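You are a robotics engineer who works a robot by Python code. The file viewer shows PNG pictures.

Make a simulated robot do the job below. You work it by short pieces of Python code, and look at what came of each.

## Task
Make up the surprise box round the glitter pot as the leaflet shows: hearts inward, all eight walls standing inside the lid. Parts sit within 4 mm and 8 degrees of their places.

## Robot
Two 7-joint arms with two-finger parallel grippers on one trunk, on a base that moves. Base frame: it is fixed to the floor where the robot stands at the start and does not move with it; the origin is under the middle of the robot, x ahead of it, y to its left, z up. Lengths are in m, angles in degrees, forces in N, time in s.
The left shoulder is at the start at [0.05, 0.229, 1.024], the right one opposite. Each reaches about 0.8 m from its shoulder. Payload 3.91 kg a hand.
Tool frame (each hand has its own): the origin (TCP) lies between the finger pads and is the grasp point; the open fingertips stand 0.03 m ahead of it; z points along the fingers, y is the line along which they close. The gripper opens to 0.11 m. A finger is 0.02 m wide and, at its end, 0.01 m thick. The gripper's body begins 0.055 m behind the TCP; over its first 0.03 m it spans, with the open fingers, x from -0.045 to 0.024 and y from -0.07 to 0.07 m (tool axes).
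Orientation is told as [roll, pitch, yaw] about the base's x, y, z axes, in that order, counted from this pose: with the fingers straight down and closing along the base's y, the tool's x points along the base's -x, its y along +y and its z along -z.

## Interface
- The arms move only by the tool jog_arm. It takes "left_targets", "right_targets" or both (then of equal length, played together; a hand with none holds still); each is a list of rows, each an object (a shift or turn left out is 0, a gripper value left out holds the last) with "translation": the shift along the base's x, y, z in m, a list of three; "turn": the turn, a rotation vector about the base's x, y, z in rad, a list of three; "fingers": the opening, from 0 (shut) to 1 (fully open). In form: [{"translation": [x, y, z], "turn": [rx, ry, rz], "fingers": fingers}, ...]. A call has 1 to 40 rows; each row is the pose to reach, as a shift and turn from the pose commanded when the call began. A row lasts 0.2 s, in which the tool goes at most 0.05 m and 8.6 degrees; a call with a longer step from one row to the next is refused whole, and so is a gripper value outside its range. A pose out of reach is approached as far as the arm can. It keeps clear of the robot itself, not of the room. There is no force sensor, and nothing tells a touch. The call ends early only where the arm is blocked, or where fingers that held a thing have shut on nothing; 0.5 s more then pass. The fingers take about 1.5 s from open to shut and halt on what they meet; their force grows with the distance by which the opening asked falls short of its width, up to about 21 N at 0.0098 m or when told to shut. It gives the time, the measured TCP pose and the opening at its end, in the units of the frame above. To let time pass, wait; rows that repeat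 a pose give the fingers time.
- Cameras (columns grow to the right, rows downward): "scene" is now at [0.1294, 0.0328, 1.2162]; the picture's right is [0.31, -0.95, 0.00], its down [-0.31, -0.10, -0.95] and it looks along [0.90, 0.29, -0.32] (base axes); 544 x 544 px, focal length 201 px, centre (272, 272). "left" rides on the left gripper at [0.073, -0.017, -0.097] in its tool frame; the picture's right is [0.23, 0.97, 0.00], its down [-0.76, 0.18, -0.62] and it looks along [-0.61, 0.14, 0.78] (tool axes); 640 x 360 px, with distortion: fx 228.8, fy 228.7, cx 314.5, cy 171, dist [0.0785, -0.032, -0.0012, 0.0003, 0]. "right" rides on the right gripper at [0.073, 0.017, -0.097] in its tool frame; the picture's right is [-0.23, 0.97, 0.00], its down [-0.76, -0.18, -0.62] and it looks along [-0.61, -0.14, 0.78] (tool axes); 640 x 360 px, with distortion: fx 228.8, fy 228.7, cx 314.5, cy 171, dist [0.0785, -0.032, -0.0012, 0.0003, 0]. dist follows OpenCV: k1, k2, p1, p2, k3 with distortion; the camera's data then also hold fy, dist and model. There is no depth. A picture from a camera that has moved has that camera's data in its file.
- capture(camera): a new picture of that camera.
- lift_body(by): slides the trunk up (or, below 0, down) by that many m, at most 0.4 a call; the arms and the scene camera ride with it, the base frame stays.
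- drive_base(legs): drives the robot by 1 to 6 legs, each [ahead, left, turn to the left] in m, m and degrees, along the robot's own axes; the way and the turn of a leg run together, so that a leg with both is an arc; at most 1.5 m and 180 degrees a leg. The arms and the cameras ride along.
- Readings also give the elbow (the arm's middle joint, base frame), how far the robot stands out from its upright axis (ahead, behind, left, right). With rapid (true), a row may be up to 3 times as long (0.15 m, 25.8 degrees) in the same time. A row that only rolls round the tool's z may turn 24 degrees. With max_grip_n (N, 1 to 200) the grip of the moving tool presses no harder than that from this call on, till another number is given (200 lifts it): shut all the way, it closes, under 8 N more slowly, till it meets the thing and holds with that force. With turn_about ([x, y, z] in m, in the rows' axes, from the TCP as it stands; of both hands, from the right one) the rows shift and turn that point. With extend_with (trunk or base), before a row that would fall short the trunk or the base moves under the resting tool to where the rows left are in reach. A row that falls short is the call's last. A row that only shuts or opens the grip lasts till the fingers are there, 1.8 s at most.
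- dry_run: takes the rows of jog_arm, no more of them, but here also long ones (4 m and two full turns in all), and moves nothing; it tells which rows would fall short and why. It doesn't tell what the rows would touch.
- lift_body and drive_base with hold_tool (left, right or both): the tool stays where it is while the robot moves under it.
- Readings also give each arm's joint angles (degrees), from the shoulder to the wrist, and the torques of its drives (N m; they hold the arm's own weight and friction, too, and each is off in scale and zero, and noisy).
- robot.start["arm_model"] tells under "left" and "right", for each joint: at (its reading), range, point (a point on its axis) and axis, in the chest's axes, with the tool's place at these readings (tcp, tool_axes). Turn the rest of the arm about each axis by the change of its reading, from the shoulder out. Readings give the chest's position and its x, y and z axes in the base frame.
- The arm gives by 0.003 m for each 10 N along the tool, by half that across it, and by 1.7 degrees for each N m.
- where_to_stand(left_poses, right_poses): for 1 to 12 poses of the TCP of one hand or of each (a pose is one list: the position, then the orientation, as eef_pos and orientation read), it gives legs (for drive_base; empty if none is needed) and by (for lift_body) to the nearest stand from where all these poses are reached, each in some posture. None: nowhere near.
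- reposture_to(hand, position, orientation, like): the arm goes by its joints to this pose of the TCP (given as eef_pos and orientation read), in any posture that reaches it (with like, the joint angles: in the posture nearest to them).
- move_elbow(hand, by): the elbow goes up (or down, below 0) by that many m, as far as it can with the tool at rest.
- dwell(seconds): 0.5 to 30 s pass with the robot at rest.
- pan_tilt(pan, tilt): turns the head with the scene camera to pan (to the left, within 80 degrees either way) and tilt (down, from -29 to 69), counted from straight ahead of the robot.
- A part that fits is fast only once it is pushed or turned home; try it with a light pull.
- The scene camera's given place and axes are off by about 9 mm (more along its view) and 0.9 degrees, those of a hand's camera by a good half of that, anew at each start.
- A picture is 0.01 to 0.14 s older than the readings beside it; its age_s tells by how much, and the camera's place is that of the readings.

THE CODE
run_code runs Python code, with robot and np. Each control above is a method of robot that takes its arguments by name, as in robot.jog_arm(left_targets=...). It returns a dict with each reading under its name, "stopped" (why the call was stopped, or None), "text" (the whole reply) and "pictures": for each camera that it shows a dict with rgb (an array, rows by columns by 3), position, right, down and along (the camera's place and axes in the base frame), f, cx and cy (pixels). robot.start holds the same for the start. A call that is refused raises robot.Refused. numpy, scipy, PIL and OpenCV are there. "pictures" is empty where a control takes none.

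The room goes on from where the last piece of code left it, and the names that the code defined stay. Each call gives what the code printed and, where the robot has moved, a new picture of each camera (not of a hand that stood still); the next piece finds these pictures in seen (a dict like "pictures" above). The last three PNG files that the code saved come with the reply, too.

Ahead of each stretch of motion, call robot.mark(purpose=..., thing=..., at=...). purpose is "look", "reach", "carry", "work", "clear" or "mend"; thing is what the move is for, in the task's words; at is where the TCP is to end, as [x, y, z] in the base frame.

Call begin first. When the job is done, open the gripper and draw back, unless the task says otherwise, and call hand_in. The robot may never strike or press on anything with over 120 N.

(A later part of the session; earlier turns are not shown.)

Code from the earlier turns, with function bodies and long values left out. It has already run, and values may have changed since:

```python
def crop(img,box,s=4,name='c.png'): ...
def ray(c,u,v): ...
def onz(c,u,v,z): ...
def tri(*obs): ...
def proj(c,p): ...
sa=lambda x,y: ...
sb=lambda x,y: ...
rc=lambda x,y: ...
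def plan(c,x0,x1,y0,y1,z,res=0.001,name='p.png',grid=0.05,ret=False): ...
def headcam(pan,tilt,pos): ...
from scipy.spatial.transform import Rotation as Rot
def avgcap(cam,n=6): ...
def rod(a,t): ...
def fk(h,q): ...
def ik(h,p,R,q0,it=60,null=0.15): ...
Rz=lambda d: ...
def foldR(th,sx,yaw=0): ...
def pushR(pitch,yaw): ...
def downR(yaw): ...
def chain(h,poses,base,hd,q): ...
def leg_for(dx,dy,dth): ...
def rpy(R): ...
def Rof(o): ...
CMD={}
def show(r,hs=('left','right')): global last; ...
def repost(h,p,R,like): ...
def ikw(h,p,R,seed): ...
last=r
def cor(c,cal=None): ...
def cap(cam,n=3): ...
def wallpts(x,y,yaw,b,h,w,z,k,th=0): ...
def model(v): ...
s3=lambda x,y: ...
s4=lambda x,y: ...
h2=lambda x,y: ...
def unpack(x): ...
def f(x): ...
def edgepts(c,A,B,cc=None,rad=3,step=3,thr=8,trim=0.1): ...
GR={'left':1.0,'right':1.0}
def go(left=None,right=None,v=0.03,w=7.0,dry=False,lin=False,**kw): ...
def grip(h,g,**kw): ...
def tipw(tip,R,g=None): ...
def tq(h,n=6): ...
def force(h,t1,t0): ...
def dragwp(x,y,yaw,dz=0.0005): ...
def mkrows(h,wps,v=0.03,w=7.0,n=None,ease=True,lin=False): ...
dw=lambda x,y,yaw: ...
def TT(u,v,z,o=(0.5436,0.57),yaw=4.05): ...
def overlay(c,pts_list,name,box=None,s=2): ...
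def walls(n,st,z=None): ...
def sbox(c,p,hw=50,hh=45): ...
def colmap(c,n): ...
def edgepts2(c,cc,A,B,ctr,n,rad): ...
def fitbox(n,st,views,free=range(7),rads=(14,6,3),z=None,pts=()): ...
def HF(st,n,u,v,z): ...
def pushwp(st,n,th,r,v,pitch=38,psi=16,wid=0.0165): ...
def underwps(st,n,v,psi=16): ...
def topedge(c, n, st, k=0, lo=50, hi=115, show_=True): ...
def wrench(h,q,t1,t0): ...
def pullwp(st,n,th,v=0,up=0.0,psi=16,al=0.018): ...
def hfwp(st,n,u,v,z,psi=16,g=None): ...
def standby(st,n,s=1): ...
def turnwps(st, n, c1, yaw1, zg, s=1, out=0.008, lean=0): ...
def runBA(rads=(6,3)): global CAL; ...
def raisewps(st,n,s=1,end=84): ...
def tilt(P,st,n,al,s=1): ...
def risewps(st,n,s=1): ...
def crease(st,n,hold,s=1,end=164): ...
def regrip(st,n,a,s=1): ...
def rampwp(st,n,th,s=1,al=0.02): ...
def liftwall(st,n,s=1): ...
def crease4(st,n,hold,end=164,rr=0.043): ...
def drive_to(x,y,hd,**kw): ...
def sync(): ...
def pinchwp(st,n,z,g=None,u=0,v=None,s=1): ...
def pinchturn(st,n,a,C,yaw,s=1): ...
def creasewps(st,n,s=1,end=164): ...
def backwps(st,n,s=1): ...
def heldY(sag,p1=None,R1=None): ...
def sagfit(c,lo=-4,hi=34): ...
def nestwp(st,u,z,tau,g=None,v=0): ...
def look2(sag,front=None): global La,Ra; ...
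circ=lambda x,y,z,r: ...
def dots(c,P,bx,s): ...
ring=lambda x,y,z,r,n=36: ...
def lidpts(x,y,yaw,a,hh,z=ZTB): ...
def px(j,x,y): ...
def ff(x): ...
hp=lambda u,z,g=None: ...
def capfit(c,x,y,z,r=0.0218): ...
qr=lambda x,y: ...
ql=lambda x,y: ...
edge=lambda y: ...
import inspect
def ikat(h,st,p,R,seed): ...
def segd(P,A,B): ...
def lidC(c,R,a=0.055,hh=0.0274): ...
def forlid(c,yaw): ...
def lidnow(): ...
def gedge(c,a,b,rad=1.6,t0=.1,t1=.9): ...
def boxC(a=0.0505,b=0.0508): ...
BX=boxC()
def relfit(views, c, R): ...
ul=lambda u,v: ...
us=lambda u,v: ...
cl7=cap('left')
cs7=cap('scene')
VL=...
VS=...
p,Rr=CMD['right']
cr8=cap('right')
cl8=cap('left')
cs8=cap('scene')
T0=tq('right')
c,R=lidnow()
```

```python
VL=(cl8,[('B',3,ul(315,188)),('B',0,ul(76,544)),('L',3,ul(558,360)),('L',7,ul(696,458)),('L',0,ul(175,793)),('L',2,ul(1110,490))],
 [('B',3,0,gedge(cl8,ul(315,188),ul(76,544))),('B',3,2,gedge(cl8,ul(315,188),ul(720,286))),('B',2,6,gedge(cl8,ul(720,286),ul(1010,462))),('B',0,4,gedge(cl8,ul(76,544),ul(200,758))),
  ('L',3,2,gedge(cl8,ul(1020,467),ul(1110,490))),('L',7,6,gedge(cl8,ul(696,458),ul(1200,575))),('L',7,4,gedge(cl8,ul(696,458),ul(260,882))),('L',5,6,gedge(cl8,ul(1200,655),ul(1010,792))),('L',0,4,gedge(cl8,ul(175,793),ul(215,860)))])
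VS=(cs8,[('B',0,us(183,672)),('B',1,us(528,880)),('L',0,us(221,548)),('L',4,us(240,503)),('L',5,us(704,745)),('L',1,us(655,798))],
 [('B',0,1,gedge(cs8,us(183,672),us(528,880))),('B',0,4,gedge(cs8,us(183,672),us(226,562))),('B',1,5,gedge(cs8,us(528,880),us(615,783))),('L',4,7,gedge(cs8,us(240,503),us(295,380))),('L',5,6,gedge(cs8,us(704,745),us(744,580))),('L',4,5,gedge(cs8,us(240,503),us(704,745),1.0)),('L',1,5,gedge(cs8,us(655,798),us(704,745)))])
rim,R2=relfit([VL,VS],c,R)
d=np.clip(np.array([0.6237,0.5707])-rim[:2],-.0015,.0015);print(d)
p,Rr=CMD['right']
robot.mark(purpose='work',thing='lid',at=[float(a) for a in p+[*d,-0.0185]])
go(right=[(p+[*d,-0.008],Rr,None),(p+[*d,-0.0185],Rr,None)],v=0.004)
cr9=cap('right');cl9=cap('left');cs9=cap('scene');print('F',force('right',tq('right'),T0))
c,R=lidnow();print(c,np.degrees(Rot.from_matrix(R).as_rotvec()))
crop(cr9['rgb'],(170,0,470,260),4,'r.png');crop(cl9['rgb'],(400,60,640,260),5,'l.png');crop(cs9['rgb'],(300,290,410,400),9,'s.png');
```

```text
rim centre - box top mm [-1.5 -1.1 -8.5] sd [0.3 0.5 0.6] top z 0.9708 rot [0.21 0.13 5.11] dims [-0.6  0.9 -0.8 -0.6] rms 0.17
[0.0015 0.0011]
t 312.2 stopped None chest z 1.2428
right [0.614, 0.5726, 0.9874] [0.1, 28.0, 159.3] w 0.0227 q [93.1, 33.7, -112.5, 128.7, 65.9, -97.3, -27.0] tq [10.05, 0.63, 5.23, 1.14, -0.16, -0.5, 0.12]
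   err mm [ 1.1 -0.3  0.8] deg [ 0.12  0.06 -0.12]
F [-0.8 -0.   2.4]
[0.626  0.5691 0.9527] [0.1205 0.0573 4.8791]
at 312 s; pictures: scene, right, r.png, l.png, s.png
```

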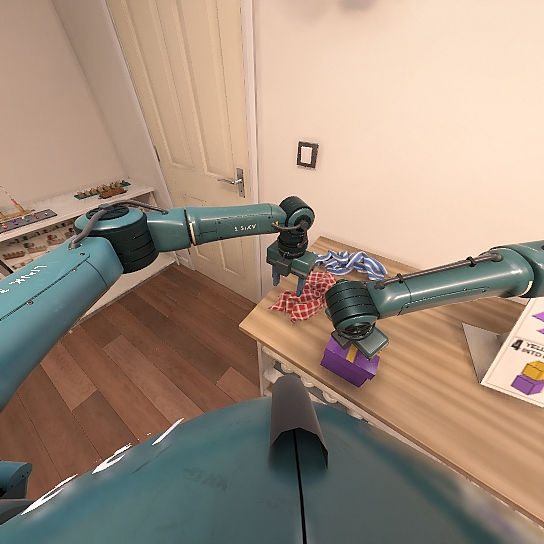

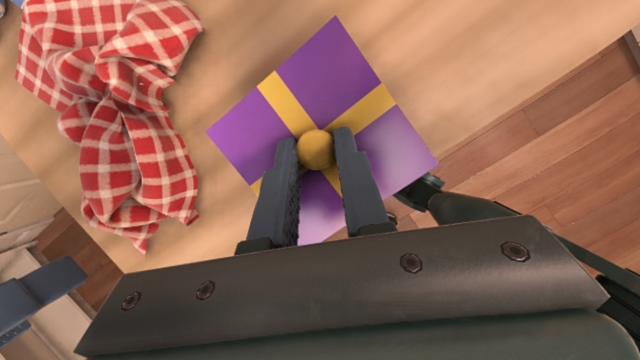

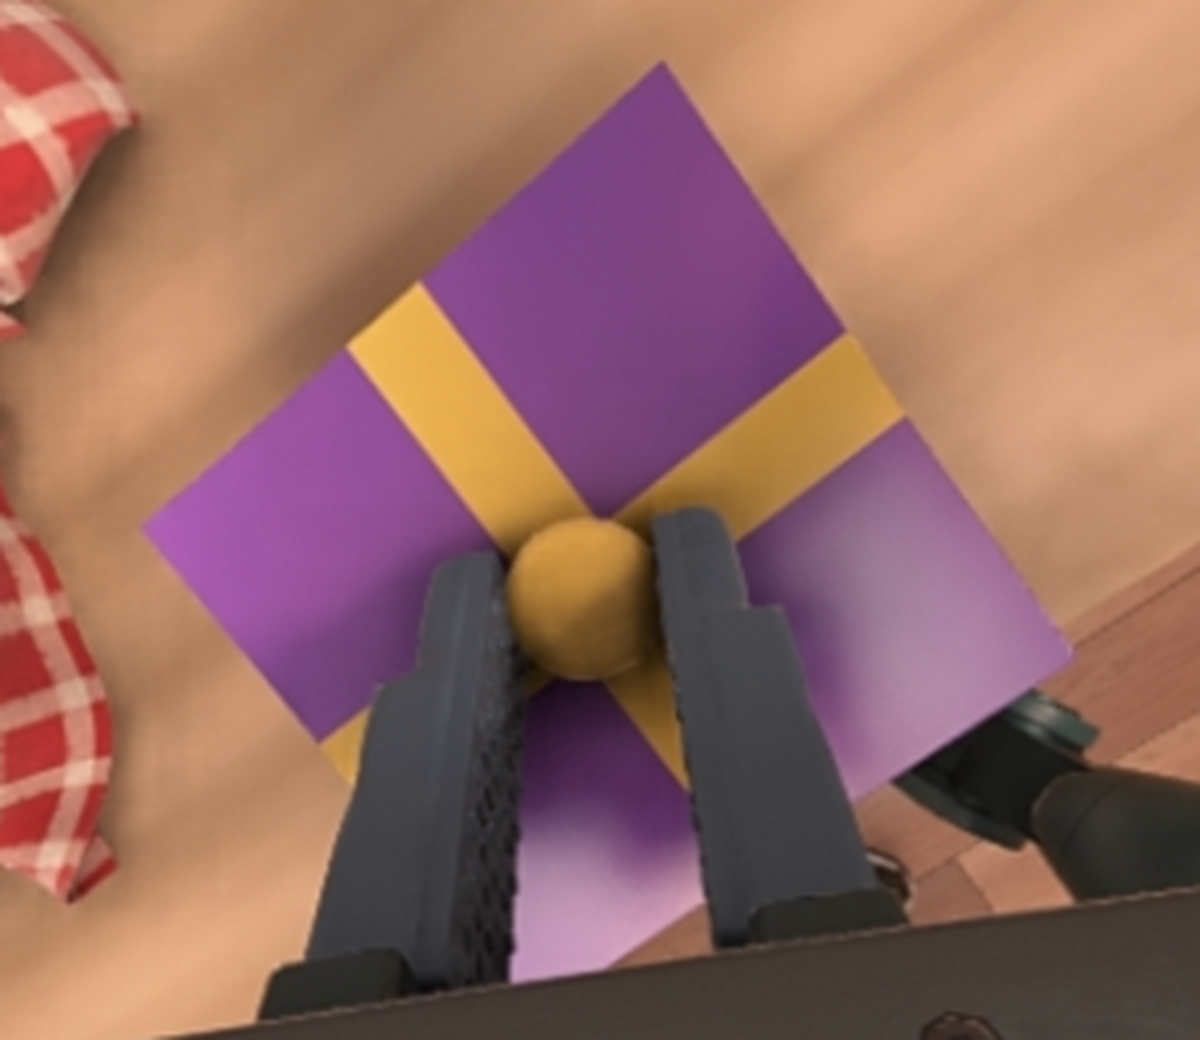

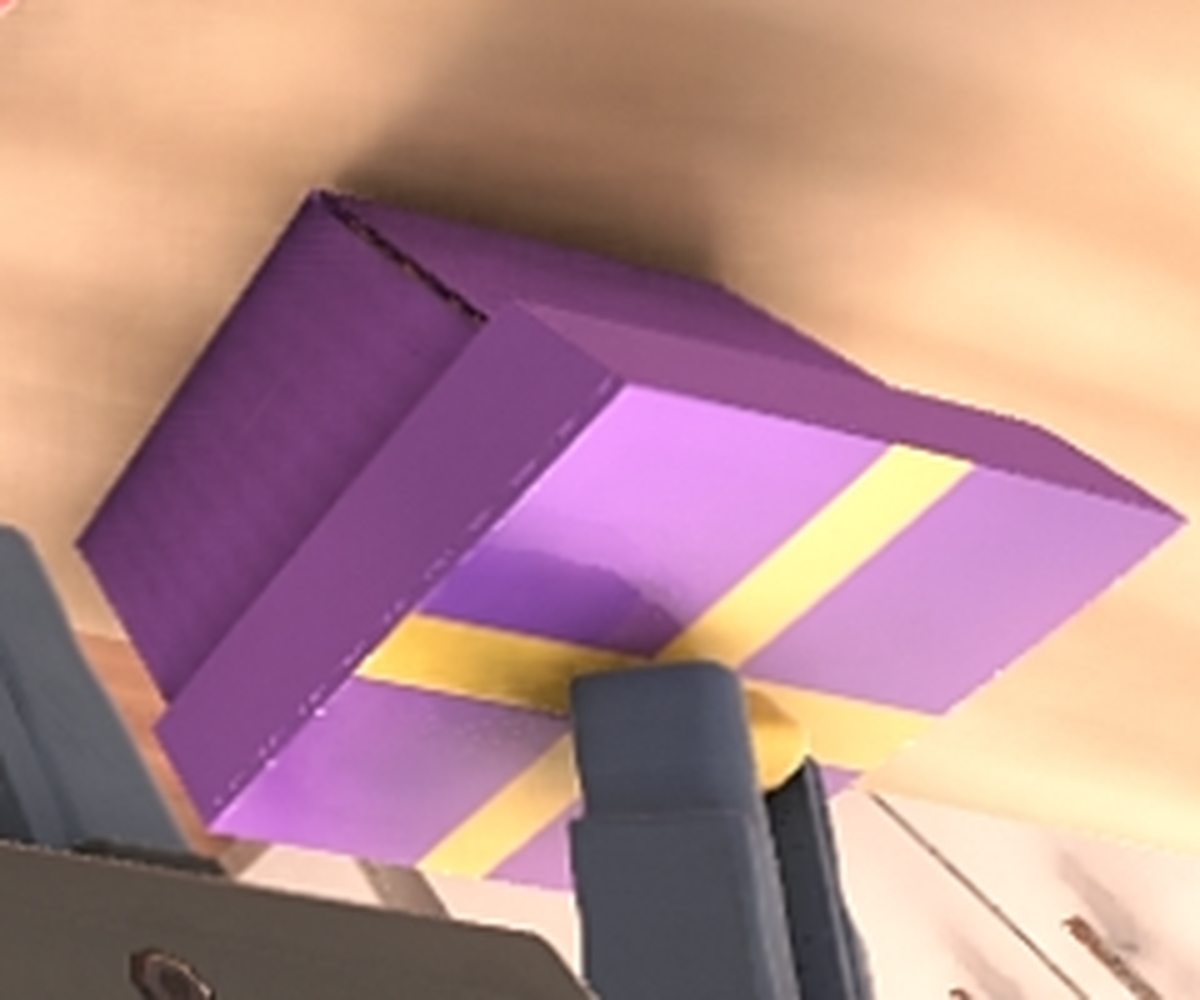

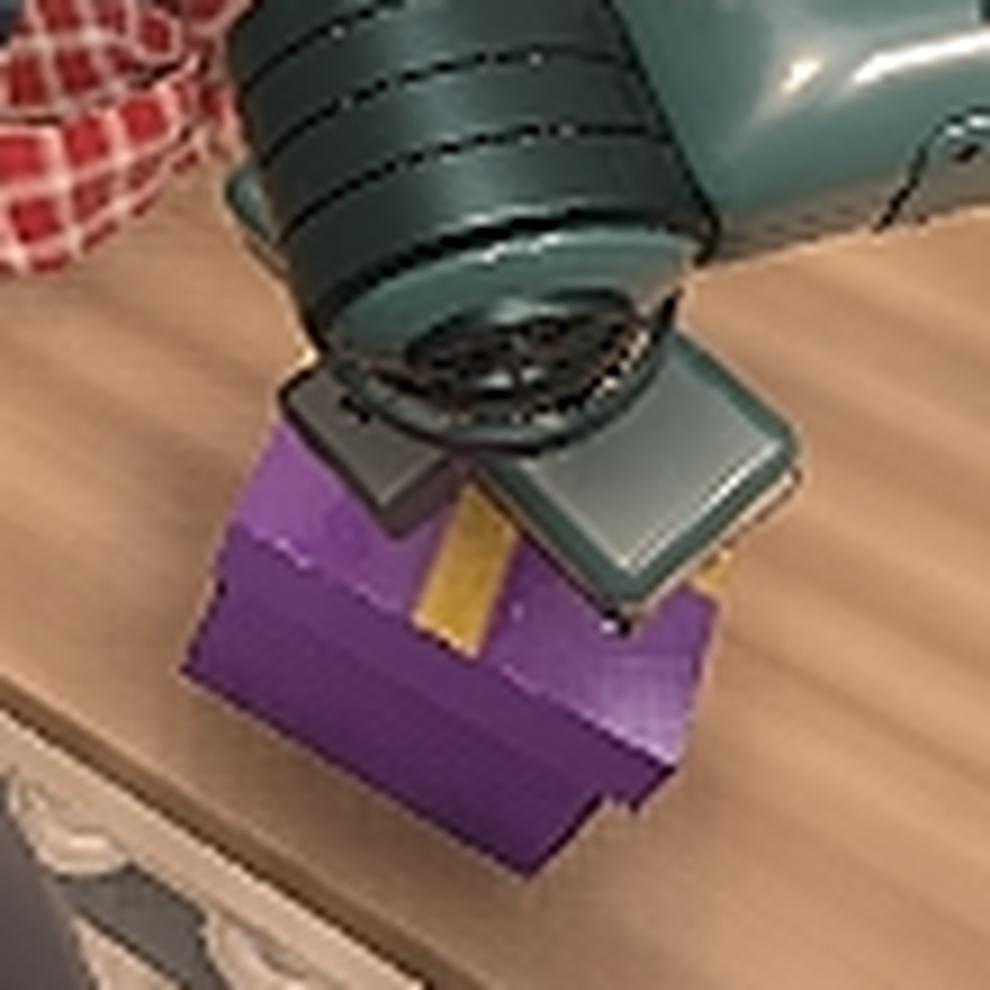

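```python
VL=(cl9,[('B',3,ul(315,188)),('B',0,ul(76,544)),('L',3,ul(513,299)),('L',7,ul(628,381)),('L',0,ul(153,731)),('L',2,ul(1033,421)),('L',6,ul(1188,520)),('L',4,ul(208,831))],
 [('B',3,0,gedge(cl9,ul(315,188),ul(76,544))),('B',3,2,gedge(cl9,ul(315,188),ul(720,286))),('B',2,6,gedge(cl9,ul(720,286),ul(880,382))),('B',0,4,gedge(cl9,ul(76,544),ul(166,703))),
  ('L',3,2,gedge(cl9,ul(892,387),ul(1033,421))),('L',7,6,gedge(cl9,ul(628,381),ul(1188,520))),('L',7,4,gedge(cl9,ul(628,381),ul(208,831))),('L',5,6,gedge(cl9,ul(1188,520),ul(950,710))),('L',0,4,gedge(cl9,ul(153,731),ul(208,831))),('L',4,5,gedge(cl9,ul(208,831),ul(568,890)))])
VS=(cs9,[('B',0,us(183,672)),('B',1,us(528,880)),('L',0,us(214,568)),('L',4,us(232,526)),('L',5,us(681,765)),('L',1,us(636,813))],
 [('B',0,1,gedge(cs9,us(183,672),us(528,880))),('B',0,4,gedge(cs9,us(183,672),us(217,585))),('B',1,5,gedge(cs9,us(528,880),us(602,798))),('L',4,7,gedge(cs9,us(232,526),us(280,418))),('L',5,6,gedge(cs9,us(681,765),us(720,603))),('L',4,5,gedge(cs9,us(232,526),us(681,765),1.0)),('L',1,5,gedge(cs9,us(636,813),us(681,765)))])
relfit([VL],c,R);relfit([VS],c,R);rim,R2=relfit([VL,VS],c,R)
```

```text
rim centre - box top mm [  0.5  -1.8 -26.4] sd [0.8 2.1 1.5] top z 0.9532 rot [0.26 0.21 4.95] dims [-0.4  1.1 -1.  -0.2] rms 0.2
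rim centre - box top mm [  2.6  -1.6 -25.7] sd [1.7 0.7 1.9] top z 0.9525 rot [-0.01 -0.03  5.09] dims [-0.3 -0.2 -0.  -0.4] rms 0.16
rim centre - box top mm [  1.1  -0.9 -25. ] sd [0.3 0.5 0.6] top z 0.9543 rot [0.21 0.26 5.03] dims [-0.6  0.9 -0.8 -0.6] rms 0.21
at 312 s; pictures: none, as the robot has not moved
```

```python
p,Rr=CMD['right']
robot.mark(purpose='work',thing='lid',at=[float(a) for a in p+[-0.0008,0.0009,-0.003]])
go(right=[(p+[-0.0008,0.0009,-0.0005],Rr,None),(p+[-0.0008,0.0009,-0.003],Rr,None)],v=0.002)
cr10=cap('right');cl10=cap('left');cs10=cap('scene');print('F',force('right',tq('right'),T0))
c,R=lidnow();print(c,np.degrees(Rot.from_matrix(R).as_rotvec()))
crop(cr10['rgb'],(170,0,470,260),4,'r.png');crop(cl10['rgb'],(400,60,640,260),5,'l.png');
```

```text
t 313.0 stopped None chest z 1.243
right [0.6131, 0.5741, 0.9865] [0.1, 28.4, 159.3] w 0.0228 q [92.9, 33.1, -112.5, 128.4, 65.8, -97.6, -26.7] tq [7.84, -0.42, 3.89, 1.37, -0.04, 0.67, 0.35]
   err mm [1.  0.3 2.9] deg [-0.02 -0.31 -0.12]
F [-0.1 -2.1 10.5]
[0.6253 0.5705 0.9519] [-0.0368 -0.3106  4.8794]
at 313 s; pictures: scene, r.png, l.png
```

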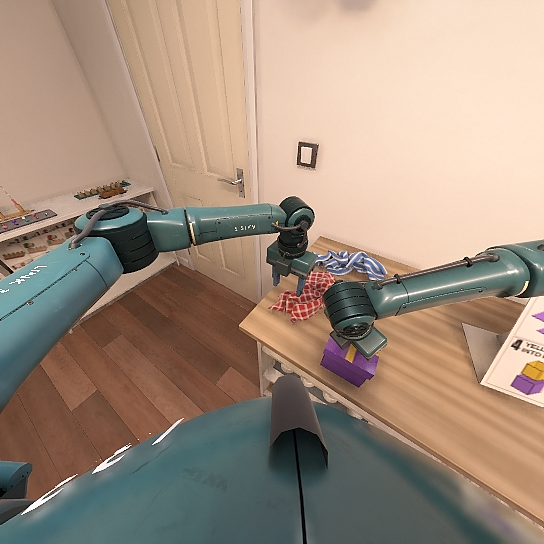

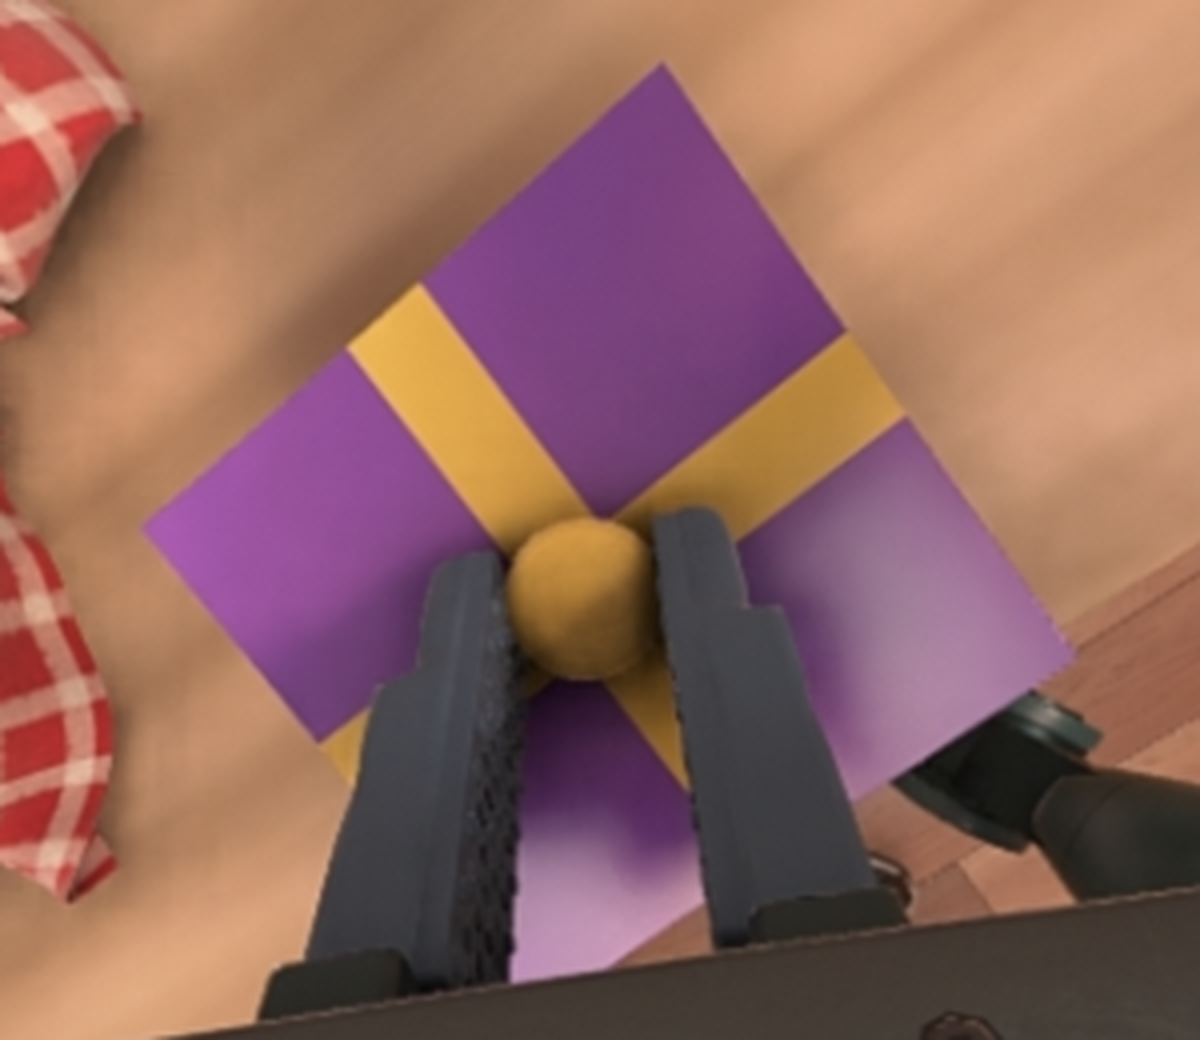

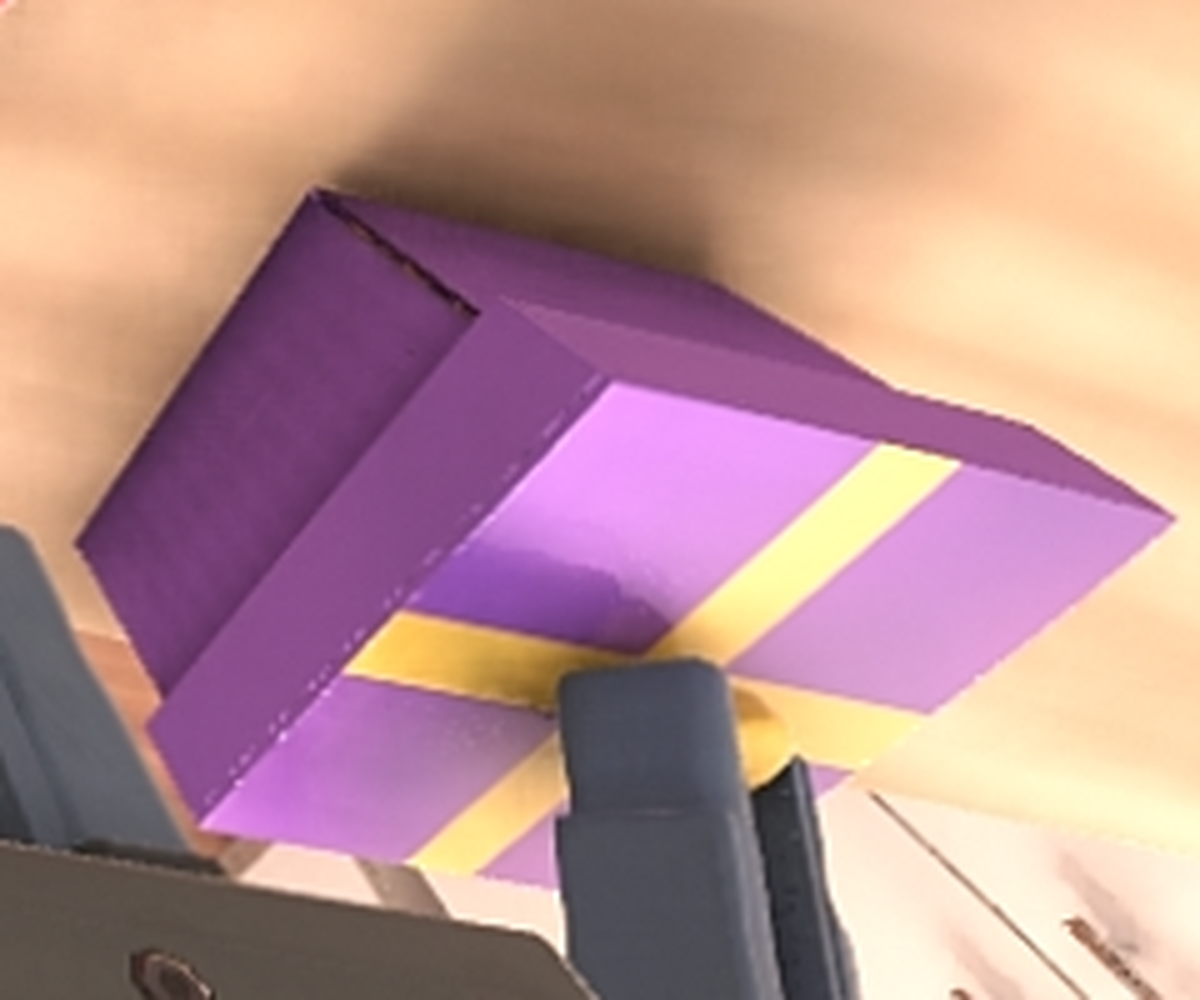

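```python
p,Rr=CMD['right']
END=p+[0.03,0.0,0.105]
robot.mark(purpose='clear',thing='lid',at=[float(a) for a in END])
r=robot.jog_arm(right_targets=[dict(translation=[0,0,0.0022],fingers=0.0),dict(translation=[0,0,0.0022],fingers=0.48)]);CMD['right']=(p+[0,0,0.0022],Rr);GR['right']=0.48;show(r,['right'])
assert last['right_grip_width']>0.04
go(right=[(p+[0.002,0,0.04],Rr,0.6),(END,Rr,0.8)],left=[((0.64,0.82,1.06),downR(185),0.8)],v=0.03,max_grip_n=200)
cr11=cap('right');cl11=cap('left');cs11=cap('scene')
L=lidC(np.array([0.6237,0.5707,0.9528]),Rz(5));PL=[L[[4,5,6,7,4]],L[[0,1,2,3,0]],BX[[0,1,2,3,0]]]
overlay(cr11,PL[:1],'r.png',(230,80,410,250),6);overlay(cl11,PL,'l.png',(400,70,600,220),6);overlay(cs11,PL,'s.png',(300,290,410,400),9);
```

```text
t 313.9 stopped None chest z 1.2428
right [0.6119, 0.5741, 0.9855] [0.7, 28.1, 159.5] w 0.0523 q [92.8, 32.8, -112.4, 128.2, 66.2, -97.7, -26.8] tq [10.37, 1.38, 5.55, 1.48, -0.12, -0.51, 0.13]
   err mm [-0.2  0.3 -0.3] deg [-0.41  0.15 -0.2 ]
t 315.4 stopped None chest z 1.2423
left [0.6385, 0.8215, 1.0619] [0.2, 0.3, -174.9] w 0.0879 q [90.1, 11.2, -88.4, 72.7, -90.4, 91.3, 31.8] tq [15.33, -0.03, 6.15, 0.48, 0.0, 0.11, -0.05]
   err mm [-1.5  1.5  1.9] deg [-0.17 -0.32  0.1 ]
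right [0.6438, 0.575, 1.0885] [0.4, 27.9, 159.5] w 0.088 q [105.5, 39.0, -103.4, 127.5, 80.5, -102.2, -38.7] tq [10.43, -0.37, 5.54, 0.22, -0.27, -0.51, 0.21]
   err mm [ 1.7  1.2 -0.1] deg [-0.1   0.25 -0.06]
at 315 s; pictures: scene, right, left, r.png, l.png, s.png
```

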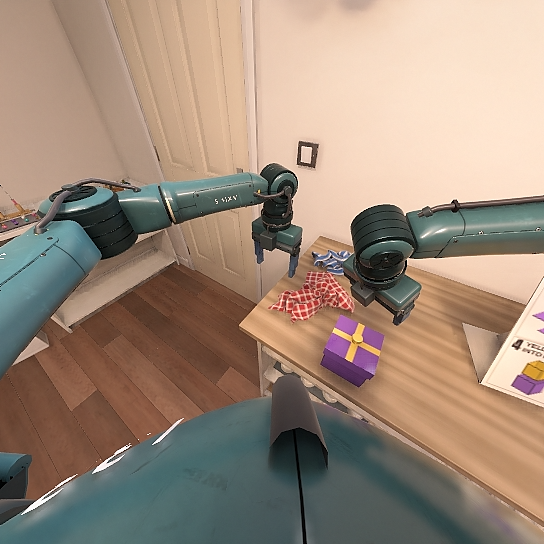

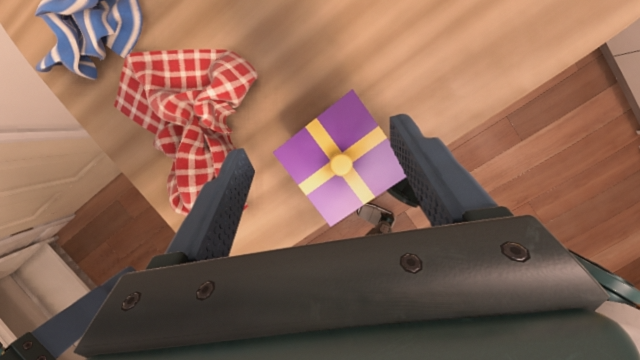

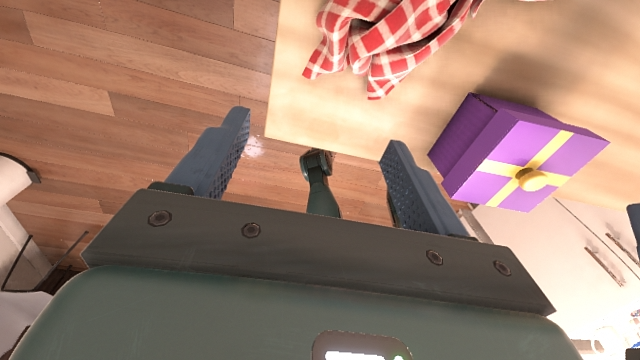

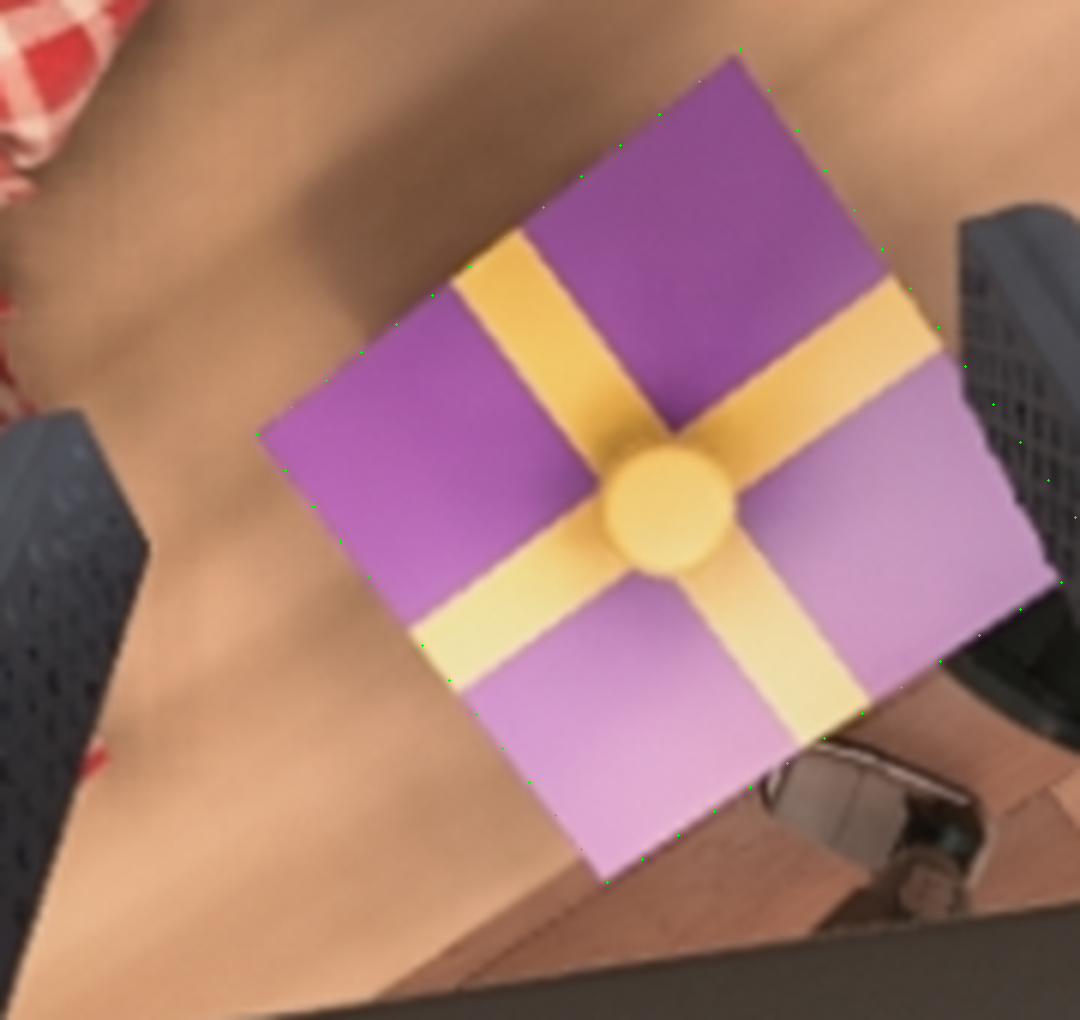

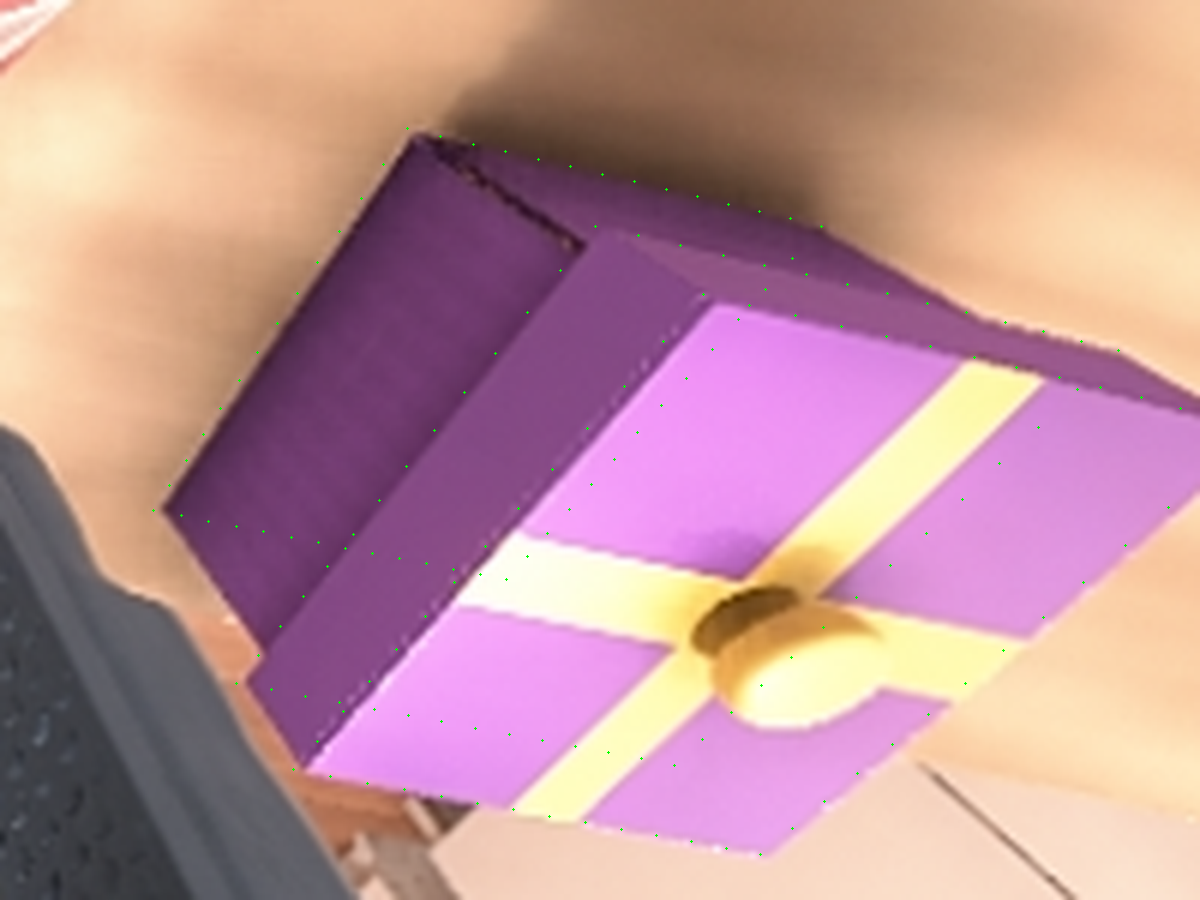

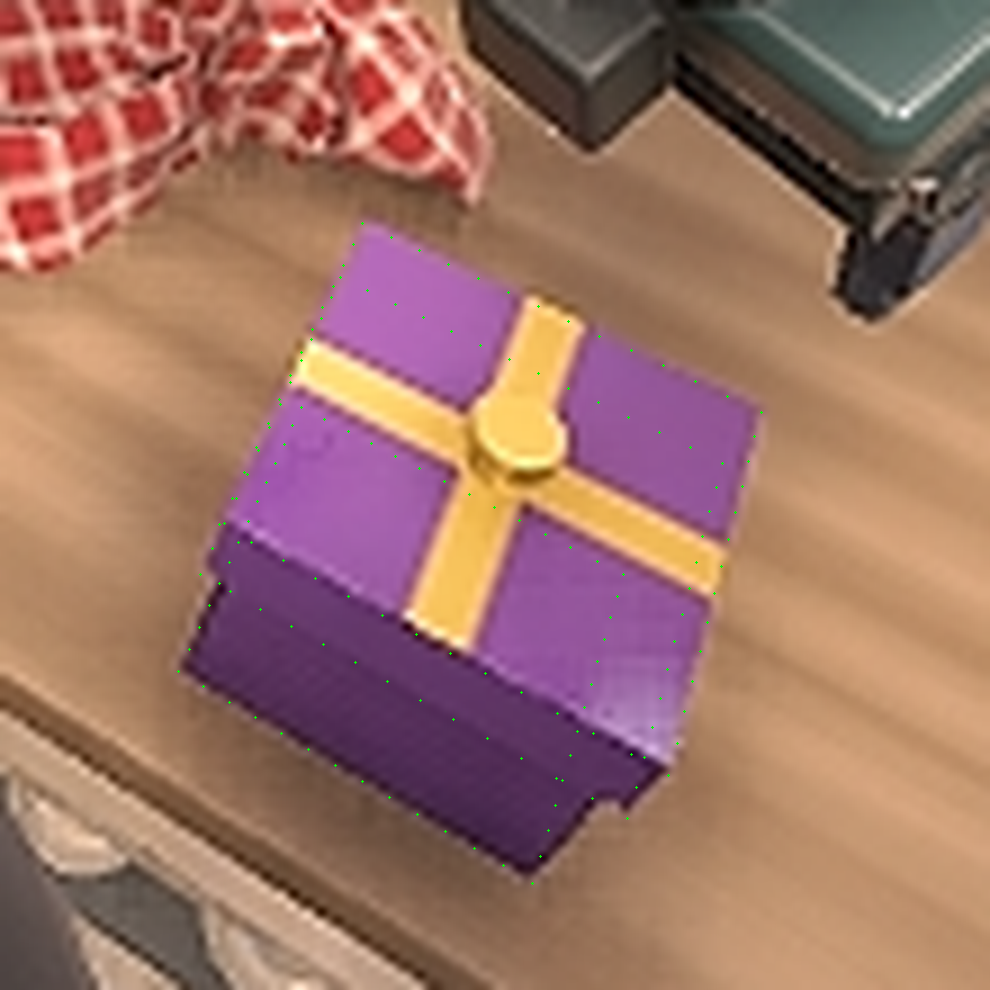

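Request:
hand_in()

```text
Handed in.
```

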